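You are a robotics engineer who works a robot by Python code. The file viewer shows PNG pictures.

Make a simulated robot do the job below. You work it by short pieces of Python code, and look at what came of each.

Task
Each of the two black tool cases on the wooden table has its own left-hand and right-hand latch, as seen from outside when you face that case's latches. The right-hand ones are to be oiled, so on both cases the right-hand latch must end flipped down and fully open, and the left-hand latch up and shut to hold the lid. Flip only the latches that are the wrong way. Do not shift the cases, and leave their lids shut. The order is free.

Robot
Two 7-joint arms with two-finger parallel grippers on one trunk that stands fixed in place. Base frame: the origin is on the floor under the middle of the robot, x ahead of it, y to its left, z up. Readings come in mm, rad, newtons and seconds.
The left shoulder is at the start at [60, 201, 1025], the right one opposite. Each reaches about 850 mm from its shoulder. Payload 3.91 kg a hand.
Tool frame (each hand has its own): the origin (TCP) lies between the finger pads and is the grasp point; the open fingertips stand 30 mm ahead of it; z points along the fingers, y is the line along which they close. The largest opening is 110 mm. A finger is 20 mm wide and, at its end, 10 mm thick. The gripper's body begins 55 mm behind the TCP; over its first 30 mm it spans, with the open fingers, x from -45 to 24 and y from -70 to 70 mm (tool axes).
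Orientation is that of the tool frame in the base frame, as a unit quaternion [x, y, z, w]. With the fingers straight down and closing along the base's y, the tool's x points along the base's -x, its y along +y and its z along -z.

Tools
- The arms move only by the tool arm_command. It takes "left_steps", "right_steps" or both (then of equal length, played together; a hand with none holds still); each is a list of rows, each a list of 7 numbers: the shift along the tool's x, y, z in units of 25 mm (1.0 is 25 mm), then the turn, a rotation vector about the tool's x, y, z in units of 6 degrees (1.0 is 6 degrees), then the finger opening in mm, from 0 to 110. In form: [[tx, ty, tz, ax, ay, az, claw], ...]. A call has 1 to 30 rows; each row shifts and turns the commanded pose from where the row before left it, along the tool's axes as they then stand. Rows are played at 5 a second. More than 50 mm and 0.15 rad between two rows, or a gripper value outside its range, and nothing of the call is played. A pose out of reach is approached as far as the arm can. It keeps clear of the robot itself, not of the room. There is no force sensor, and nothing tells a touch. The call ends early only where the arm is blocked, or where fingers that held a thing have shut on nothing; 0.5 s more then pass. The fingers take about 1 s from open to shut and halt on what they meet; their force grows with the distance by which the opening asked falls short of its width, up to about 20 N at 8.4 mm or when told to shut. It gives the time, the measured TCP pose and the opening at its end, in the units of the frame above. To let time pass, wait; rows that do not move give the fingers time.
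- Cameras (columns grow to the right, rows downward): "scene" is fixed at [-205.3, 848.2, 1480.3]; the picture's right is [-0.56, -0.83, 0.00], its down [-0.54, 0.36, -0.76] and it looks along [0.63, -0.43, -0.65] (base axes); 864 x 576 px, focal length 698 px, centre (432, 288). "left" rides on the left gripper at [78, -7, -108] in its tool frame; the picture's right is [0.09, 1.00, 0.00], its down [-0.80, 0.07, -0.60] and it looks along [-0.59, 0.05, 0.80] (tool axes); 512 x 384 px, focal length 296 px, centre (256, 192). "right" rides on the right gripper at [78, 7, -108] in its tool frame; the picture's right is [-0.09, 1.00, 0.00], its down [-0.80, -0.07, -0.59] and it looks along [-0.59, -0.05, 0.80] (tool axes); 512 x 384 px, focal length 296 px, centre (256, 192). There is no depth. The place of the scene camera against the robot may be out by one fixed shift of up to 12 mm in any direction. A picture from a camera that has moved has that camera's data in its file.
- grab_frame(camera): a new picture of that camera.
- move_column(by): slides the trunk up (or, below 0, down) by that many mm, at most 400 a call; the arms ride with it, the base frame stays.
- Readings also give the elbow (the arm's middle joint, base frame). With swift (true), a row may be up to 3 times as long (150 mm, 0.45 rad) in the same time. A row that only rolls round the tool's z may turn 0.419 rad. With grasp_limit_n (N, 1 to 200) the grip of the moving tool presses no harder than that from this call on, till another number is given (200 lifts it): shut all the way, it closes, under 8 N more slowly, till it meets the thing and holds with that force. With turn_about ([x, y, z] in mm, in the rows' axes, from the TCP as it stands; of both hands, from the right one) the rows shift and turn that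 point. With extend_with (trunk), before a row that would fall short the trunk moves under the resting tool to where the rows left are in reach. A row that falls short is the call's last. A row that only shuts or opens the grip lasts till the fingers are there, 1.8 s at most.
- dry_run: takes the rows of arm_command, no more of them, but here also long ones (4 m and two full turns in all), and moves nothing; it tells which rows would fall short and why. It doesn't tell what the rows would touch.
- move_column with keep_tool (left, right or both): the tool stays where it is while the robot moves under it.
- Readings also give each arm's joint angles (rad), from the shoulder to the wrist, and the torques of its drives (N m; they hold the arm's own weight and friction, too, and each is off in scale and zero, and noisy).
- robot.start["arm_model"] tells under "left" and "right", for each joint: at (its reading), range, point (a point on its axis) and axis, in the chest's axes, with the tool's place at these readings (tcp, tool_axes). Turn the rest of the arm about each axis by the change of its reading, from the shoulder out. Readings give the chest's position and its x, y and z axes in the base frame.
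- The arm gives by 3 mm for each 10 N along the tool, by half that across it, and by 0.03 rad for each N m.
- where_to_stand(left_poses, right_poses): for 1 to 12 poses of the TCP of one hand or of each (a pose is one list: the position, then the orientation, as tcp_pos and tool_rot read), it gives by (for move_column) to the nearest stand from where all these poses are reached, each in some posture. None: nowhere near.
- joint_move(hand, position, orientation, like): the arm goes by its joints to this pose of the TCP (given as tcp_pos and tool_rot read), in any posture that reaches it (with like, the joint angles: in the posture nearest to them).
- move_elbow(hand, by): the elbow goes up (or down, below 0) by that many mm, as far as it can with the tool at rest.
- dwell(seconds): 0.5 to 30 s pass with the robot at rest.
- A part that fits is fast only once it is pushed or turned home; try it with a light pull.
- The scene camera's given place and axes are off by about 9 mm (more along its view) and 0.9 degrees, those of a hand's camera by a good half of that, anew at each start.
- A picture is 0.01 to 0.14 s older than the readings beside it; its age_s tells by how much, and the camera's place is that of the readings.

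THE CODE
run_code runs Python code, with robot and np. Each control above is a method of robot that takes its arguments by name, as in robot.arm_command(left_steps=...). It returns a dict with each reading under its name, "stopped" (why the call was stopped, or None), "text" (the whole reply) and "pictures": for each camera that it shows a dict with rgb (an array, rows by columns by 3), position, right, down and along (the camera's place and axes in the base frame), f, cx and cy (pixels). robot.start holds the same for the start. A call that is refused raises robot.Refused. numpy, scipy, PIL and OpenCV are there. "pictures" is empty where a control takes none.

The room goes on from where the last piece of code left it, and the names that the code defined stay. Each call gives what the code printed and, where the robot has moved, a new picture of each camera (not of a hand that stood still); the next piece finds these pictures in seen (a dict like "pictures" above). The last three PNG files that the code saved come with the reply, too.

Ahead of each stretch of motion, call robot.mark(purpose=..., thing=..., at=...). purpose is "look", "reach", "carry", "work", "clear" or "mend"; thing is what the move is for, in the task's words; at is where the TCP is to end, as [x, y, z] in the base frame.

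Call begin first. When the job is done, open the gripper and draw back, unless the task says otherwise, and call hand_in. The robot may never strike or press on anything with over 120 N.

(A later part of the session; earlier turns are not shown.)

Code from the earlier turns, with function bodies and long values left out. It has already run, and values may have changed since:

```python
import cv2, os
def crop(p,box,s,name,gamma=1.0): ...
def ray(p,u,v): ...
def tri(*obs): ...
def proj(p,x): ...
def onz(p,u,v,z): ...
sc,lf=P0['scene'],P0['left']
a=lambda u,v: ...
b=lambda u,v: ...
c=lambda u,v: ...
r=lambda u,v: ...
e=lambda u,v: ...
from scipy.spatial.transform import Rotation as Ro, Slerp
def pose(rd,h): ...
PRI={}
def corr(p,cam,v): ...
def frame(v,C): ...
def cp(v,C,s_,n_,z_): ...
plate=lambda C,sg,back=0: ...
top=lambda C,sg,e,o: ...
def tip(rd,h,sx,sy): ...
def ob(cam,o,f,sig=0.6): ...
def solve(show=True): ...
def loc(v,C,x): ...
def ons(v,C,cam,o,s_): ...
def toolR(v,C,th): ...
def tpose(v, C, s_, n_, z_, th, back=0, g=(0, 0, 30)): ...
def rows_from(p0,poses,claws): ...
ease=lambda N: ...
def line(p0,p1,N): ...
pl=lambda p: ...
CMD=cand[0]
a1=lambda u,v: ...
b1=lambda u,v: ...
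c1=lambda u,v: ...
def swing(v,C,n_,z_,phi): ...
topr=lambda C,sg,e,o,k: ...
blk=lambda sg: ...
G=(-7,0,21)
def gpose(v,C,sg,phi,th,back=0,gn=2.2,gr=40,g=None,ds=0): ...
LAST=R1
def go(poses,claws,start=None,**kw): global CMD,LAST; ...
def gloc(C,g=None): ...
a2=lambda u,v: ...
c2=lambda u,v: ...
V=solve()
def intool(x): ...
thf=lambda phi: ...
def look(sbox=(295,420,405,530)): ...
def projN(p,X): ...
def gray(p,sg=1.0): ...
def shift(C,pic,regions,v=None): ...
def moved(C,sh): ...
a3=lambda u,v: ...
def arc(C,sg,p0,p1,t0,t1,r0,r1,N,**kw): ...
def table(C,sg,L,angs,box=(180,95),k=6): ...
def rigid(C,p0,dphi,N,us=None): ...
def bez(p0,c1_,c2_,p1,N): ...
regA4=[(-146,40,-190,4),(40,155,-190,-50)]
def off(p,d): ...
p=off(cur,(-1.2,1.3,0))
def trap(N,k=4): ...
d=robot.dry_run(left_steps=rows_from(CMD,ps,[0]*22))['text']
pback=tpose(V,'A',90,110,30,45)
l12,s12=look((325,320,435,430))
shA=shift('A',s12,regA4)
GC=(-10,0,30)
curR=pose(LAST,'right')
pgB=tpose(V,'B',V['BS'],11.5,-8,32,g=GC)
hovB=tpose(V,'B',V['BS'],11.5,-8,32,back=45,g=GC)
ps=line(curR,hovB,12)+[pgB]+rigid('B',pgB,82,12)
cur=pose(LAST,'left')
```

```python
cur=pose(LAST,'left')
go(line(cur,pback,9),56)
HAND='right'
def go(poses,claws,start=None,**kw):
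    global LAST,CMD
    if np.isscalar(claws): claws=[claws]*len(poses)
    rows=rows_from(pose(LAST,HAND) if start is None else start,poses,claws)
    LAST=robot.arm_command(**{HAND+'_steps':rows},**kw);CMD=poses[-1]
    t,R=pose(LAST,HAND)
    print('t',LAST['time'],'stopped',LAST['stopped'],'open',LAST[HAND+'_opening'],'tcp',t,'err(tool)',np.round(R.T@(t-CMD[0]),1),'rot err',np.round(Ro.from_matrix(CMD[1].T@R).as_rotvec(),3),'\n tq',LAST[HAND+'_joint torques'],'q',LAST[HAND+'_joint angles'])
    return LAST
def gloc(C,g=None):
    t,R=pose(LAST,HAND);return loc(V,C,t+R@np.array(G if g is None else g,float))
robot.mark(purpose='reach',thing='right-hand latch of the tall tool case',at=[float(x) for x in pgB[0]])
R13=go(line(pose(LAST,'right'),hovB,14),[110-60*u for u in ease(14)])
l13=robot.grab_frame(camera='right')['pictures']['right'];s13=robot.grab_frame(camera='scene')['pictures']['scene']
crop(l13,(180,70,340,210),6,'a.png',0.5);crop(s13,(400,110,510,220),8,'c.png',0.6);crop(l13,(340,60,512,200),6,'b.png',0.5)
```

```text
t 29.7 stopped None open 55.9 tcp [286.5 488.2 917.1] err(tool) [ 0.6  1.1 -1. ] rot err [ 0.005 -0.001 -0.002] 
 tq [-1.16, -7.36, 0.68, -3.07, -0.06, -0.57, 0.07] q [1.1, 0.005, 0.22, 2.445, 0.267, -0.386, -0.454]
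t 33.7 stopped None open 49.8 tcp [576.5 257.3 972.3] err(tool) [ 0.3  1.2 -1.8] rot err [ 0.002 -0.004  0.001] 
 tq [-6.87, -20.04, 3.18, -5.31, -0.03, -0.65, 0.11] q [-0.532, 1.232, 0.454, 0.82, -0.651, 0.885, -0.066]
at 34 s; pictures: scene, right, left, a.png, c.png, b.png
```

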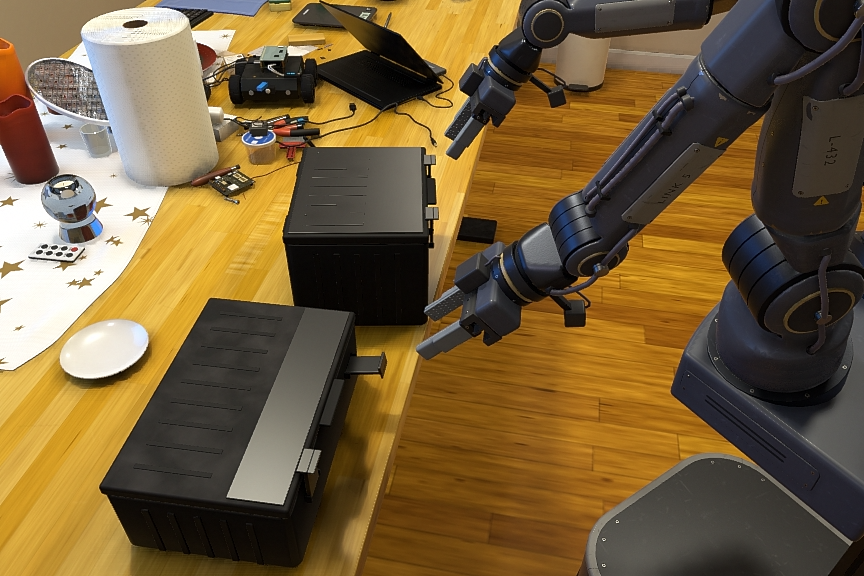

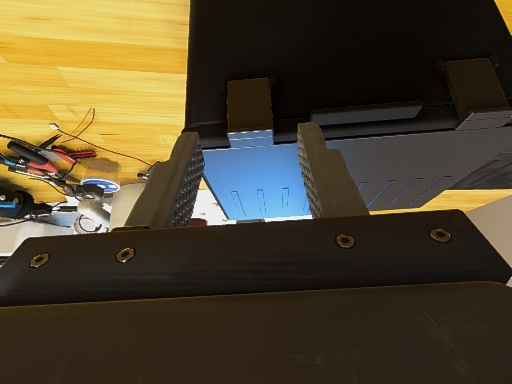

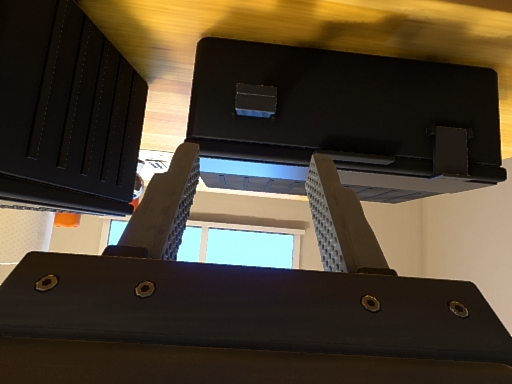

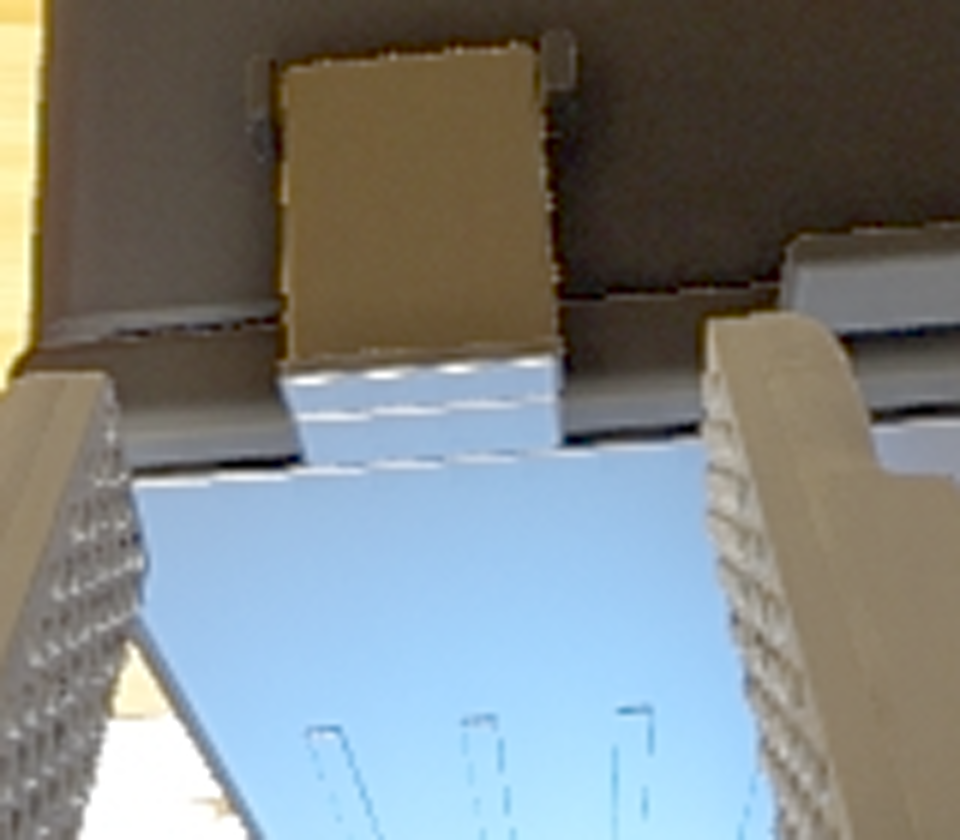

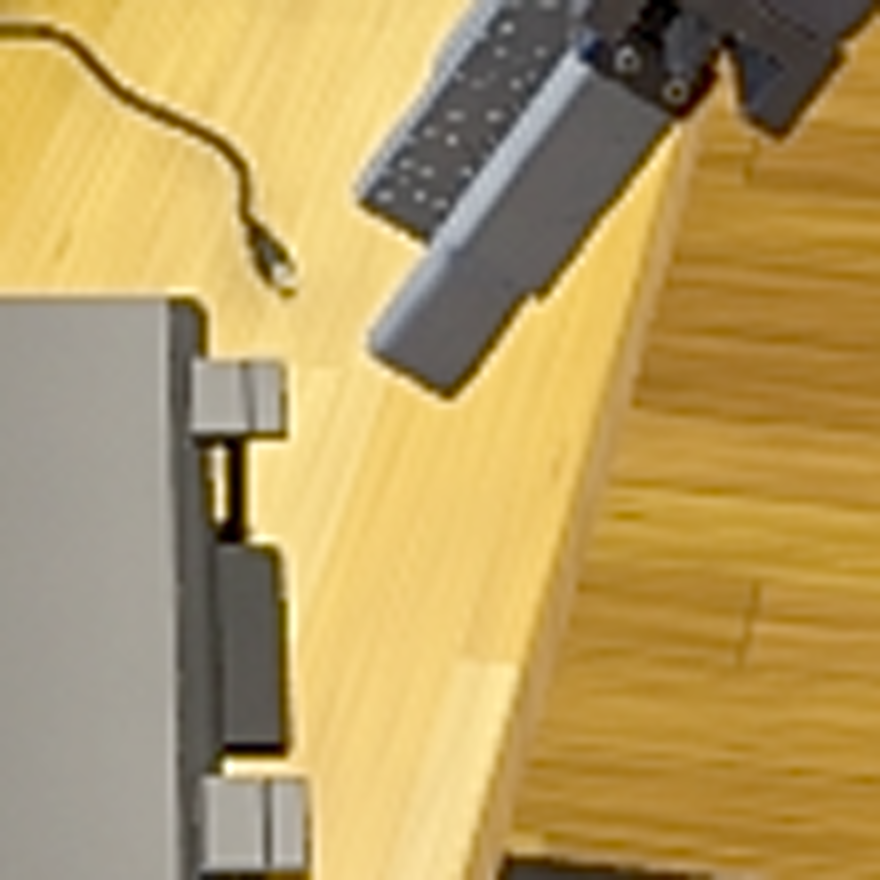

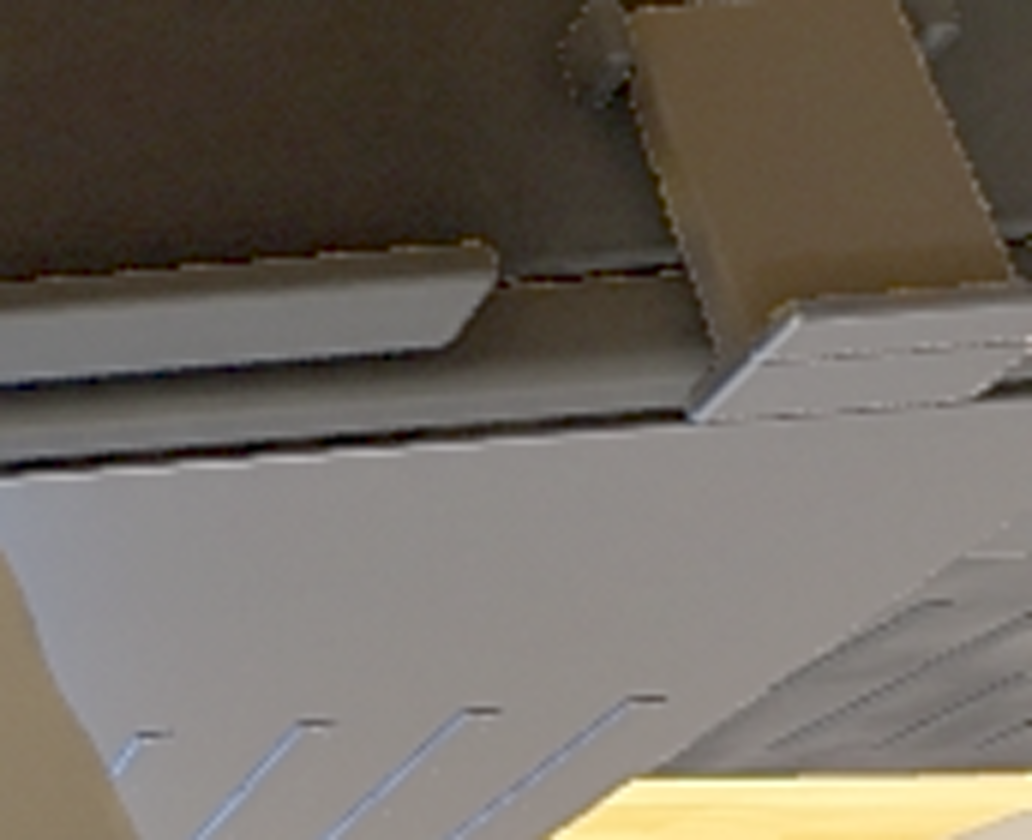

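```python
a13=lambda u,v:(l13,180+u/6,70+v/6); b13=lambda u,v:(l13,340+u/6,60+v/6); c13=lambda u,v:(s13,400+u/8,110+v/8)
ob('right',a13(281,378),top('B',1,1,1));ob('right',a13(560,355),top('B',1,-1,1))
ob('right',a13(303,469),top('B',1,1,0));ob('right',a13(561,449),top('B',1,-1,0))
ob('right',b13(799,317),top('B',-1,1,1));ob('right',b13(694,421),top('B',-1,1,0));ob('right',b13(972,399),top('B',-1,-1,0),1)
ob('right',a13(108,375),tip(R13,'right',1,-1),1.5);ob('right',a13(148,570),tip(R13,'right',-1,-1),1.5)
ob('right',a13(708,322),tip(R13,'right',1,1),1.5);ob('right',a13(706,520),tip(R13,'right',-1,1),1.5)
ob('scene',c13(357,201),tip(R13,'right',-1,-1),0.7)
PRI.update(Bhn=(13,3),Bhz=(-42.5,3))
blkB=lambda sg,e_:(lambda v:cp(v,'B',sg*v['BS']+e_*(v['Bw']+4.5),v['Bhn'],v['Bhz']))
ob('scene',b(429,808),blkB(-1,-1),0.7);ob('right',b13(591,53),blkB(-1,1),1)
V=solve();V0=dict(V)
print('plate bottom',ons(V,'B','right',a13(281,68),V['BS']+V['Bw']),ons(V,'B','right',a13(540,45),V['BS']-V['Bw']),ons(V,'B','right',b13(640,10),-V['BS']+V['Bw']))
print('plate outer/inner',ons(V,'B','right',b13(735,280),-V['BS']+V['Bw']),ons(V,'B','right',b13(694,290),-V['BS']+V['Bw']))
print('lid wall',ons(V,'B','scene',b(408,795),-V['BW']-4),ons(V,'B','scene',c13(210,350),V['BW']))
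print(gloc('B',GC))
```

```text
scenep0=5.1±2.3, scener0=0.005±0.003, scenep1=-0.9±2.5, scener1=0.002±0.003, scenep2=7.2±1.7, scener2=-0.006±0.002, leftp0=-0.4±0.5, leftr0=-0.010±0.002, leftp1=-8.1±0.5, leftr1=0.006±0.002, leftp2=2.7±0.4, leftr2=-0.009±0.002, rightp0=1.9±0.6, rightr0=-0.005±0.004, rightp1=5.5±0.8, rightr1=0.005±0.003, rightp2=2.3±1.0, rightr2=0.001±0.002, Ax=307.1±0.6, Ay=642.7±0.5, Az=866.1±0.7, Ah=-0.720±0.003, AW=144.2±0.4, AD=59.4±0.7, AS=90.3±0.3, Aw=14.9±0.1, Ano=20.3±0.6, Ani=1.7±0.6, At=1.3±0.7, Bx=548.1±0.5, By=349.0±0.6, Bz=921.7±0.8, Bh=-0.572±0.003, BW=119.0±0.8, BD=183.8±1.3, BS=74.9±0.2, Bw=14.6±0.2, Bno=22.8±0.6, Bni=4.5±0.6, Bt=1.7±0.7, Ahn=10.4±0.8, Ahz=-42.6±0.9, ALphi=1.385±0.024, Abn=10.4±0.8, Bhn=13.4±0.9, Bhz=-41.6±1.0
[0.4, 0.2, 0.1, 0.2, 0.2, 0.3, 0.3, 1.4, 1.0, 0.7, 0.7, 0.5, 0.1, 0.3, 0.7, 0.8, 0.4, 1.3, 1.7, 0.3, 0.5, 0.1, 0.6, 0.2, 0.9, 0.3, 0.3, 0.3, 0.2, 0.2, 1.1, 0.1, 1.3, 0.6, 0.4, 1.2, 0.5, 1.9, 0.4, 0.5, 1.3, 0.8, 2.4, 1.4, 1.2, 2.8, 2.2, 4.5, 5.1, 0.7, 0.3, 0.9, 1.0, 0.4, 0.1, 0.6, 0.4, 0.5, 0.2, 0.5, 0.3, 0.8, 0.7, 1.2, 1.2, 0.2, 1.3, 1.3, 0.4, 0.9, 0.2, 0.3, 1.1, 1.3, 0.3, 0.3, 0.7, 0.5, 0.1, 0.6, 0.5, 1.6, 2.1, 0.2, 1.9, 0.8, 0.5, 0.5]
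plate bottom [ 89.5  18.3 -43.3] [ 60.3  45.3 -18.8] [-60.3  17.1 -44. ]
plate outer/inner [-60.3  16.6  -7.6] [-60.3  10.5 -10.9]
lid wall [-123.     7.9  -16.3] [119.    8.7 -12.1]
[73.6 37.4 30.6]
at 34 s; pictures: none, as the robot has not moved
```

```python
V['Bhz']=-42.0
pgB=tpose(V,'B',V['BS'],12,-8.5,32,g=GC)
robot.mark(purpose='reach',thing='right-hand latch of the tall tool case',at=[float(x) for x in pgB[0]])
m=pose(LAST,'right');st=((m[0]+CMD[0])/2,CMD[1])
R14=go(line(st,pgB,6),50,start=st)
def look(sbox):
    L=robot.grab_frame(camera=HAND)['pictures'][HAND];Sx=robot.grab_frame(camera='scene')['pictures']['scene']
    crop(L,(180,95,340,235),6,'a.png',0.5);crop(Sx,sbox,8,'c.png',0.6);return L,Sx
l14,s14=look((400,110,510,220))
print(gloc('B',GC));table('B',1,l14,(0,))
```

```text
t 35.3 stopped None open 49.8 tcp [590.5 276.2 933. ] err(tool) [ 1.8 -0.2 -0.8] rot err [ 0.003 -0.004  0.002] 
 tq [-7.11, -21.34, 2.77, -4.71, -0.02, -0.81, 0.21] q [-0.555, 1.363, 0.445, 0.679, -0.649, 0.878, -0.106]
[75.1 13.9 -8.7]
0 [[285.0, 599.0], [635.0, 578.0], [315.0, 667.0], [630.0, 649.0]]
at 35 s; pictures: scene, right, a.png, c.png
```

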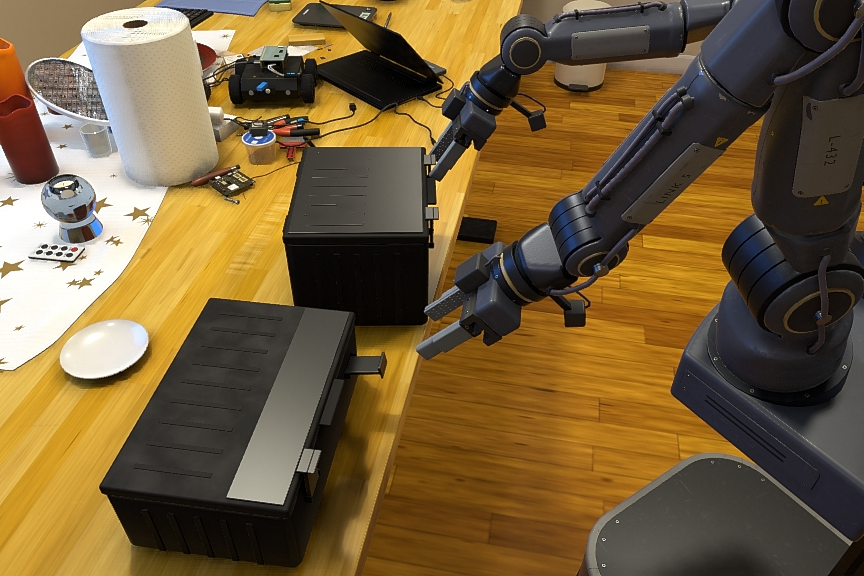

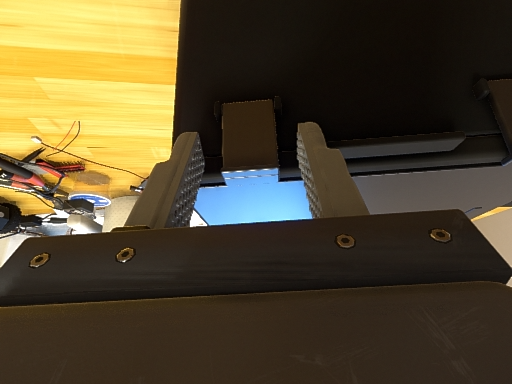

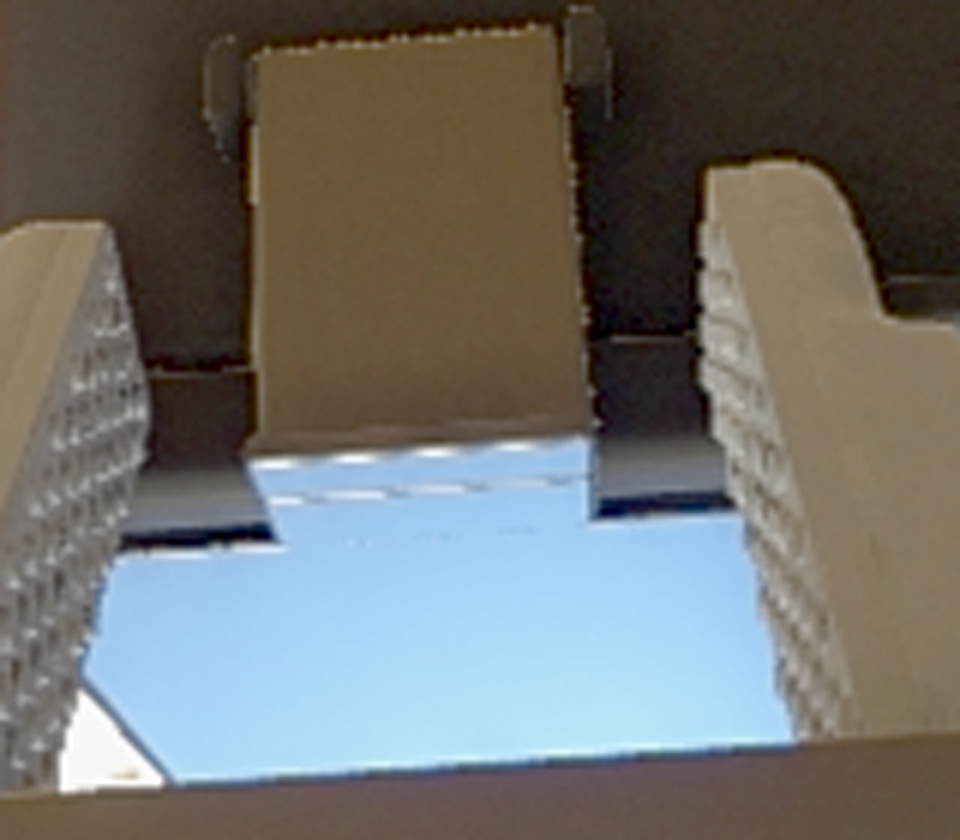

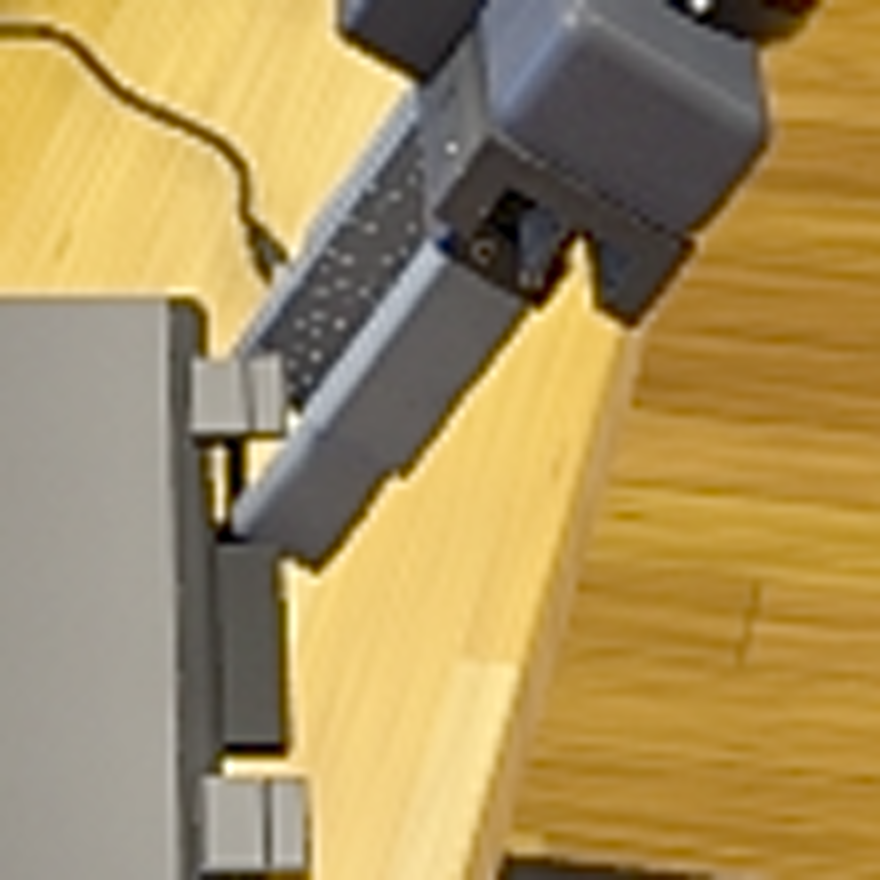

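```python
def table(C,sg,L,angs,box=(180,95),k=6,cam=None):
    for ph in angs:
        V['p']=np.radians(ph);print(ph,[np.round((proj(corr(L,cam or HAND,V),topr(C,sg,e_,o_,'p')(V))-box)*k).tolist() for o_ in (1,0) for e_ in (1,-1)])
table('B',1,l14,(0,))
o,s,n=frame(V,'B')
cur=pose(LAST,'right');p=(cur[0]-2.3*n,cur[1])
robot.mark(purpose='work',thing='right-hand latch of the tall tool case',at=[float(x) for x in rigid('B',p,83,2)[-1][0]])
go([p,p],[42,0],grasp_limit_n=4)
print(gloc('B',GC))
regB=[(-125,125,-195,-20)]
if 26<LAST['right_opening']<33:
    l15,s15=look((400,110,510,220));os.rename('a.png','b.png')
    curG=pose(LAST,'right')
    go(rigid('B',curG,12,6),0)
    l16,s16=look((400,110,510,220))
    print(shift('B',s16,regB),gloc('B',GC));table('B',1,l16,(0,5,10,15))
```

```text
0 [[261.0, 447.0], [610.0, 421.0], [295.0, 531.0], [608.0, 509.0]]
t 37.2 stopped None open 30.0 tcp [590.7 278.8 934.4] err(tool) [-0.7  1.2 -1.2] rot err [-0.004  0.002  0.001] 
 tq [-7.05, -22.08, 3.12, -4.65, 0.03, -0.48, 0.29] q [-0.56, 1.372, 0.447, 0.656, -0.646, 0.89, -0.112]
[73.8 11.6 -7.4]
t 38.7 stopped None open 30.0 tcp [586.6 271.2 928.6] err(tool) [-1.7 -0.7  1.5] rot err [ 0.002 -0.003 -0.004] 
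 tq [-5.86, -19.09, 2.7, -3.94, -0.21, -0.4, 0.14] q [-0.461, 1.26, 0.438, 1.002, -0.75, 0.487, 0.021]
(np.float64(-0.32977378527587575), np.float64(0.0692749670758559), np.float64(-0.001531282415669087)) [74.5 16.5 -7.6]
0 [[273.0, 494.0], [613.0, 469.0], [303.0, 533.0], [607.0, 511.0]]
5 [[265.0, 473.0], [613.0, 448.0], [298.0, 532.0], [609.0, 510.0]]
10 [[257.0, 448.0], [613.0, 422.0], [292.0, 527.0], [610.0, 504.0]]
15 [[249.0, 418.0], [613.0, 391.0], [285.0, 518.0], [612.0, 495.0]]
at 39 s; pictures: scene, right, b.png, a.png, c.png
```

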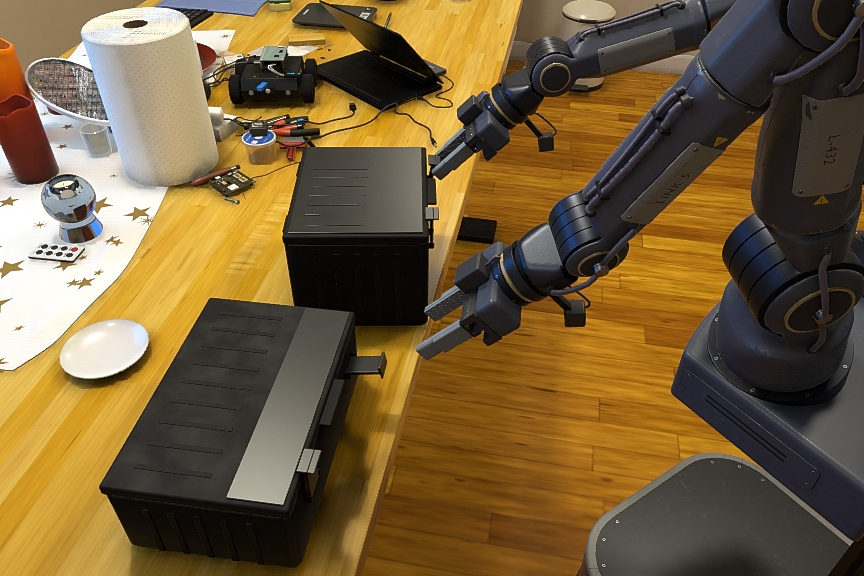

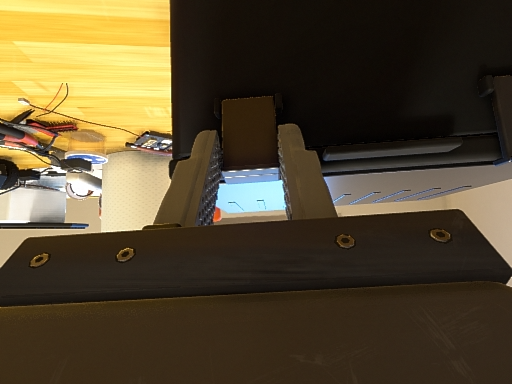

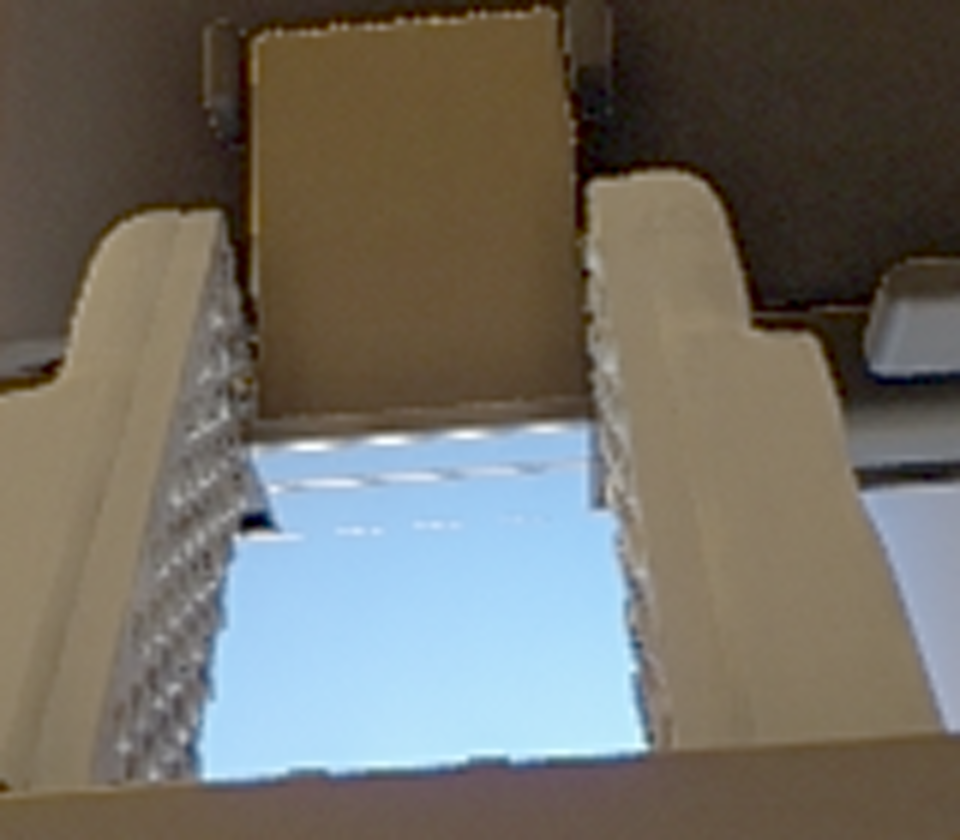

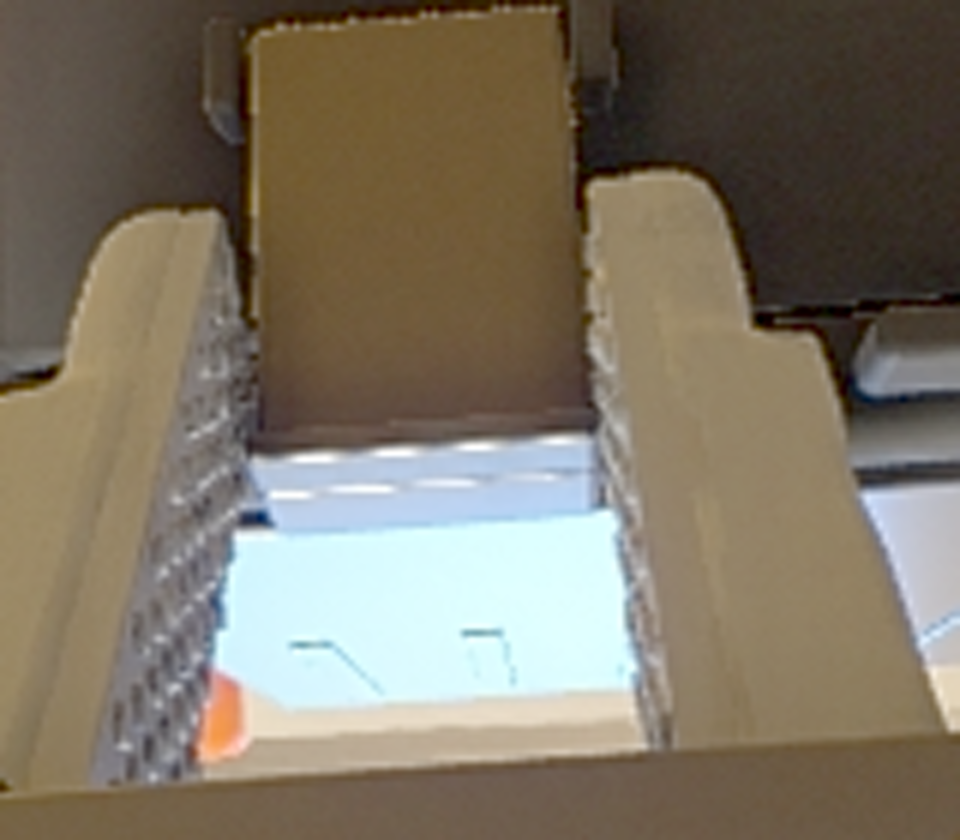

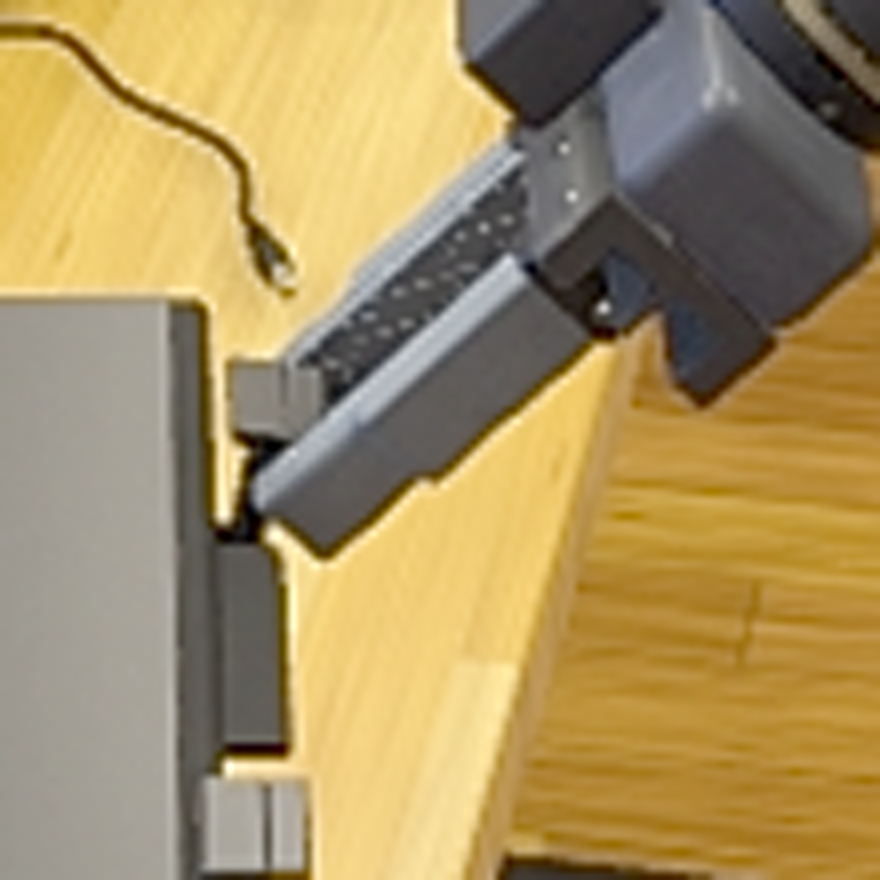

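```python
ps=rigid('B',CMD,73,22,us=trap(22))
d=robot.dry_run(right_steps=rows_from(CMD,ps,[0]*22))['text'];print(d)
if 'every row' in d:
    go(ps,0,start=CMD,grasp_limit_n=5)
    l17,s17=look((400,140,510,250))
    print(shift('B',s17,regB),gloc('B',GC));table('B',1,l17,(70,75,80,85,90))
    table('B',1,s17,(70,75,80,85,90),(400,140),8,'scene')
```

```text
every row is in reach
t 43.2 stopped None open 29.8 tcp [574.2 249.6 863.9] err(tool) [-1.6 -1.9  1.2] rot err [ 0.    -0.004 -0.006] 
 tq [-6.08, -15.97, 1.45, -1.9, -0.22, 0.2, 0.13] q [-0.372, 1.735, 0.105, 1.004, -0.731, -1.375, -0.005]
(np.float64(0.7693217722001009), np.float64(0.6231718485052511), np.float64(0.002446092824355143)) [ 75.7  47.5 -35.1]
70 [[282.0, 510.0], [611.0, 486.0], [310.0, 537.0], [605.0, 515.0]]
75 [[275.0, 493.0], [612.0, 468.0], [305.0, 538.0], [606.0, 516.0]]
80 [[268.0, 471.0], [612.0, 445.0], [299.0, 535.0], [608.0, 513.0]]
85 [[260.0, 445.0], [612.0, 418.0], [294.0, 529.0], [609.0, 506.0]]
90 [[252.0, 414.0], [612.0, 386.0], [287.0, 519.0], [610.0, 495.0]]
70 [[452.0, 284.0], [459.0, 360.0], [424.0, 210.0], [430.0, 285.0]]
75 [[454.0, 301.0], [461.0, 377.0], [433.0, 225.0], [439.0, 300.0]]
80 [[453.0, 317.0], [460.0, 394.0], [440.0, 240.0], [447.0, 316.0]]
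85 [[451.0, 334.0], [458.0, 410.0], [446.0, 256.0], [453.0, 332.0]]
90 [[447.0, 350.0], [454.0, 426.0], [450.0, 272.0], [457.0, 348.0]]
at 43 s; pictures: scene, right, a.png, c.png
```

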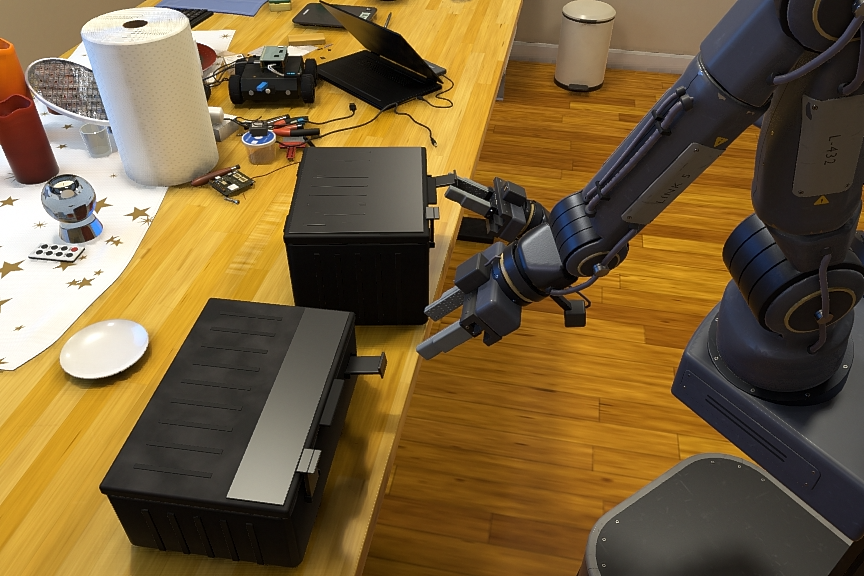

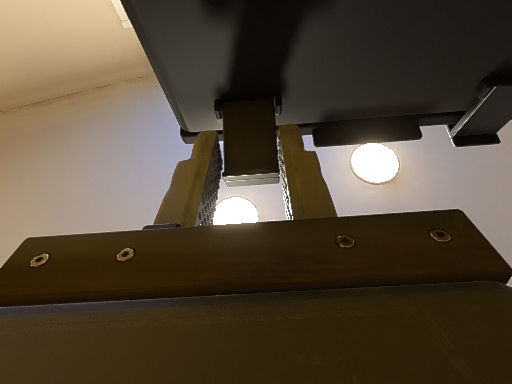

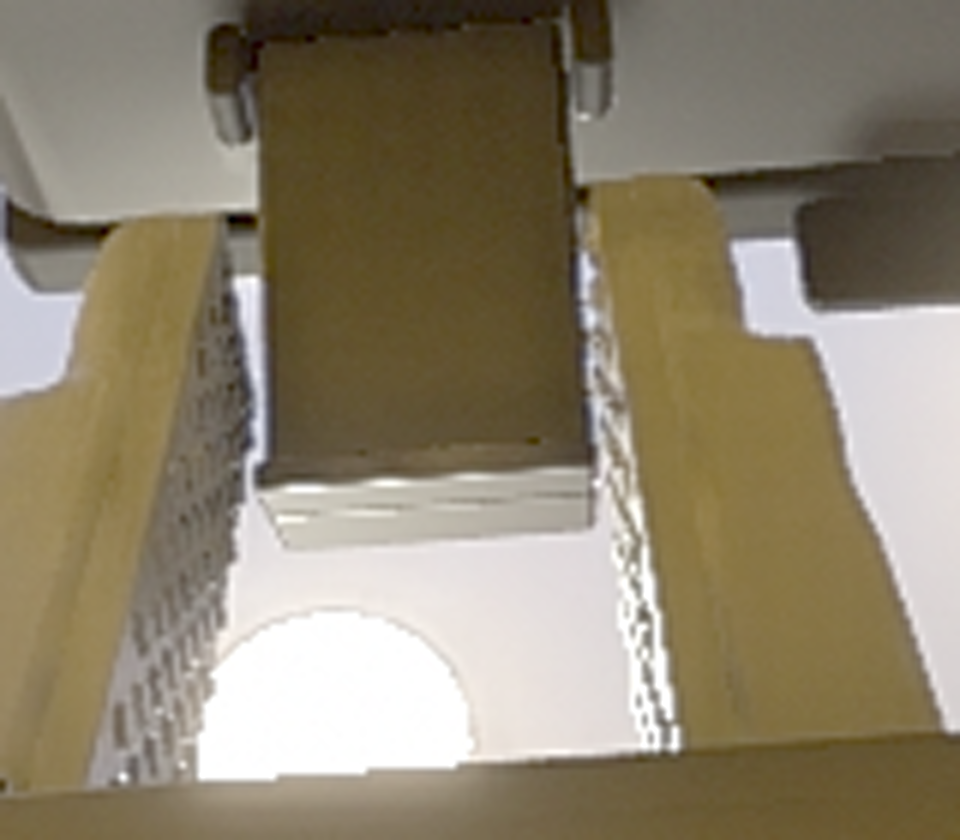

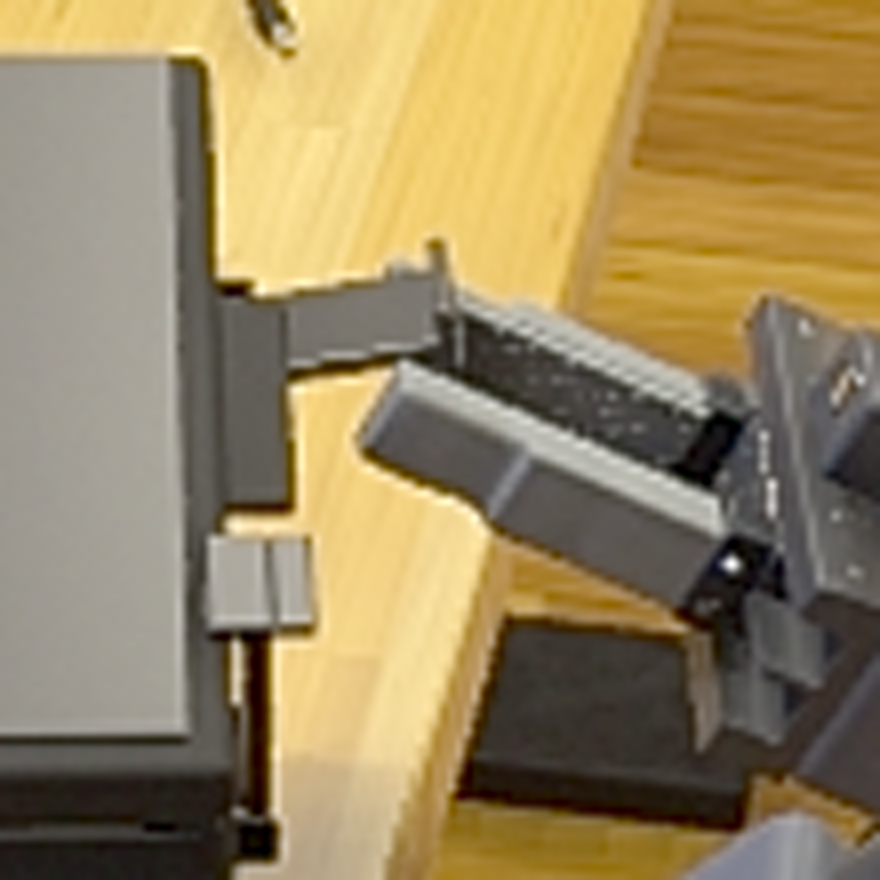

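```python
cur=pose(LAST,'right')
pbackB=tpose(V,'B',75,125,0,85)
robot.mark(purpose='clear',thing='right-hand latch of the tall tool case',at=[float(x) for x in pbackB[0]])
go([cur],56)
cur=pose(LAST,'right')
go(line(cur,pbackB,9),56)
l18,s18=look((400,140,510,250))
shB=shift('B',s18,regB);moved('B',shB)
shA=shift('A',s18,regA4);moved('A',shA)
print('shift A',shA,'B',shB)
table('B',1,s18,(75,80,85),(400,140),8,'scene');table('B',-1,s18,(0,),(400,140),8,'scene')
crop(l18,(180,20,340,160),6,'a.png',0.5);table('B',1,l18,(75,80,85),(180,20))
crop(s18,(280,335,400,505),6,'b.png',0.6);table('A',1,s18,(75,80,85),(280,335),6,'scene');table('A',-1,s18,(0,),(280,335),6,'scene')
```

```text
t 44.1 stopped None open 55.7 tcp [574.2 250.6 859.9] err(tool) [ 3.9  0.6 -1.1] rot err [-0.001  0.002 -0.   ] 
 tq [-6.67, -20.5, 3.32, -3.09, -0.02, -1.01, 0.15] q [-0.372, 1.742, 0.105, 0.998, -0.733, -1.377, -0.007]
t 46.3 stopped None open 55.7 tcp [527.8 176.8 924.5] err(tool) [-0.1 -1.1 -1. ] rot err [0.001 0.004 0.001] 
 tq [-6.7, -16.72, 3.03, -3.37, -0.06, -1.19, 0.24] q [-0.424, 1.105, 0.014, 1.744, -0.606, -0.935, -0.033]
shift A (np.float64(0.16011141159644637), np.float64(-2.4448220753003085), np.float64(-0.010213758385989612)) B (np.float64(0.6568593200563555), np.float64(0.6139643882091121), np.float64(0.0023606312326989115))
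75 [[455.0, 299.0], [463.0, 375.0], [434.0, 223.0], [442.0, 298.0]]
80 [[455.0, 315.0], [462.0, 391.0], [442.0, 238.0], [449.0, 314.0]]
85 [[453.0, 331.0], [460.0, 408.0], [448.0, 254.0], [455.0, 329.0]]
0 [[308.0, 536.0], [313.0, 629.0], [205.0, 537.0], [208.0, 629.0]]
75 [[271.0, 186.0], [540.0, 159.0], [296.0, 349.0], [548.0, 325.0]]
80 [[265.0, 146.0], [538.0, 119.0], [291.0, 319.0], [547.0, 294.0]]
85 [[260.0, 105.0], [535.0, 77.0], [286.0, 286.0], [545.0, 261.0]]
75 [[643.0, 148.0], [616.0, 249.0], [617.0, 86.0], [590.0, 187.0]]
80 [[643.0, 160.0], [617.0, 262.0], [625.0, 99.0], [598.0, 200.0]]
85 [[642.0, 173.0], [616.0, 274.0], [632.0, 112.0], [605.0, 213.0]]
0 [[249.0, 690.0], [204.0, 831.0], [147.0, 678.0], [99.0, 818.0]]
at 46 s; pictures: scene, right, c.png, a.png, b.png
```

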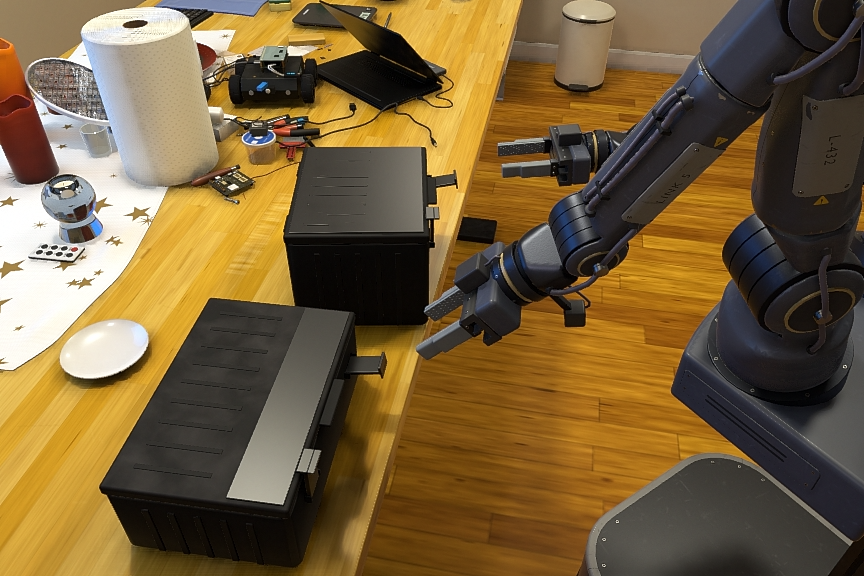

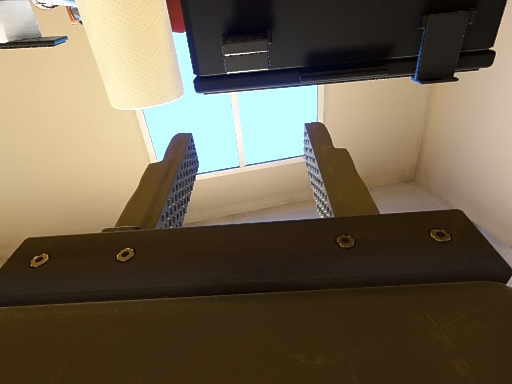

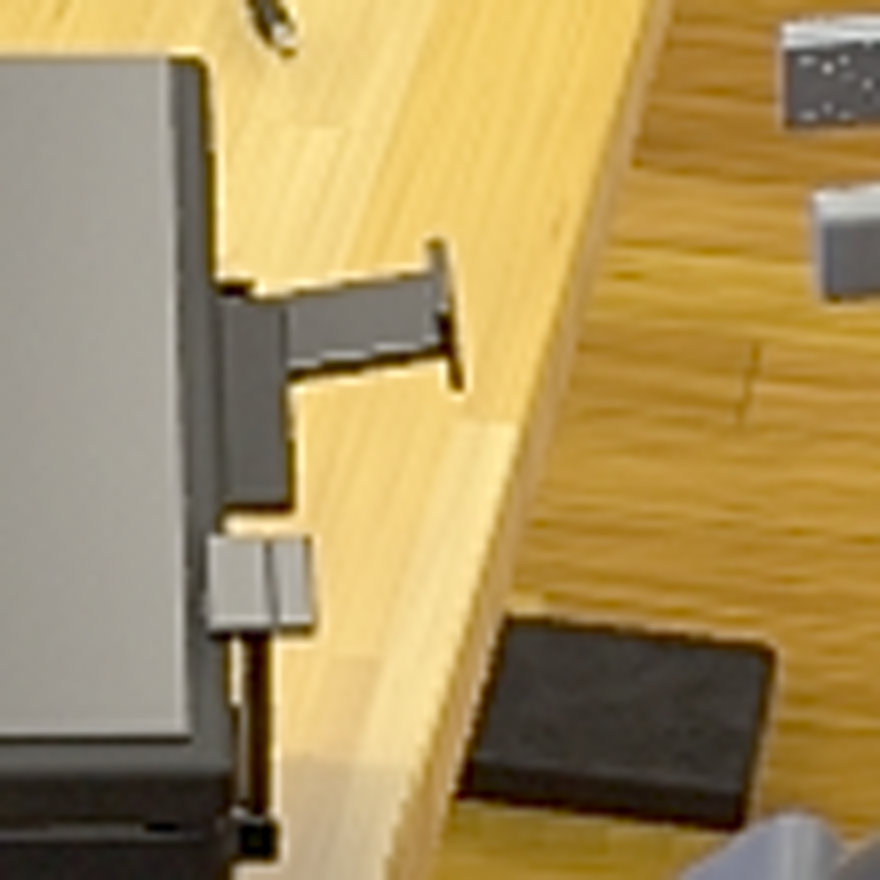

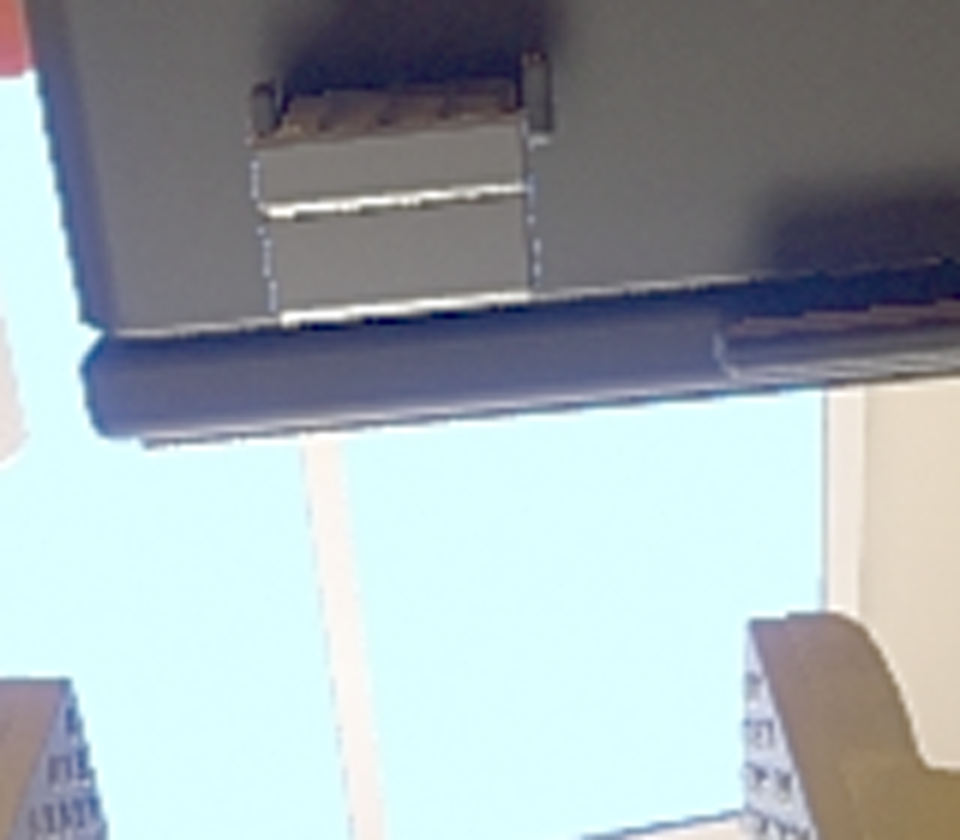

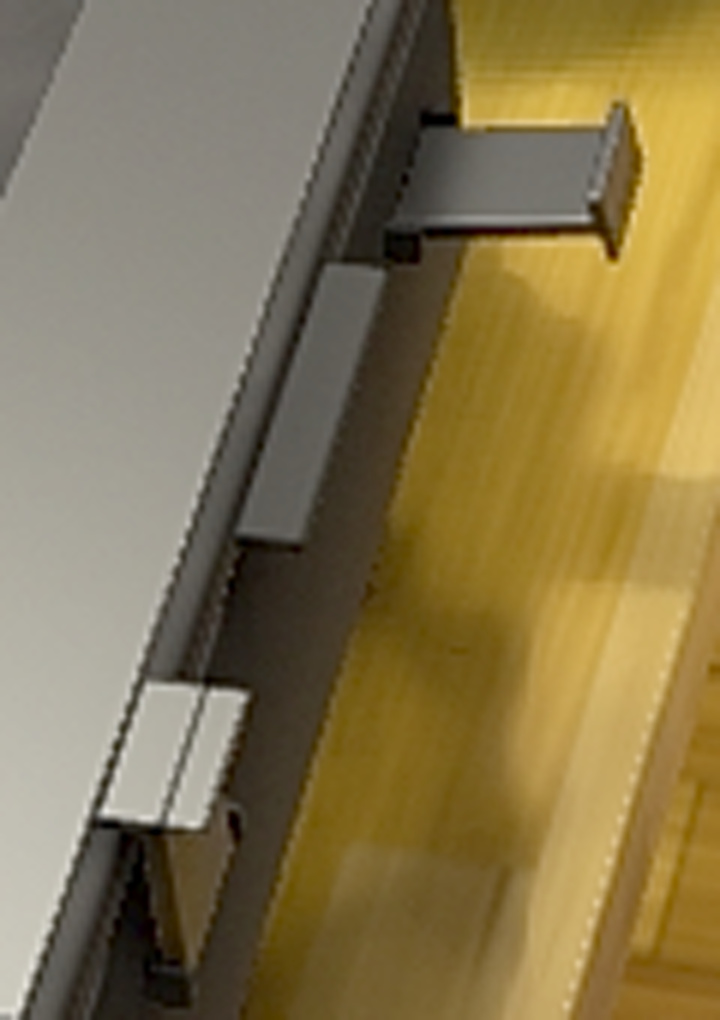

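Request:
hand_in()

```text
Handed in.
```

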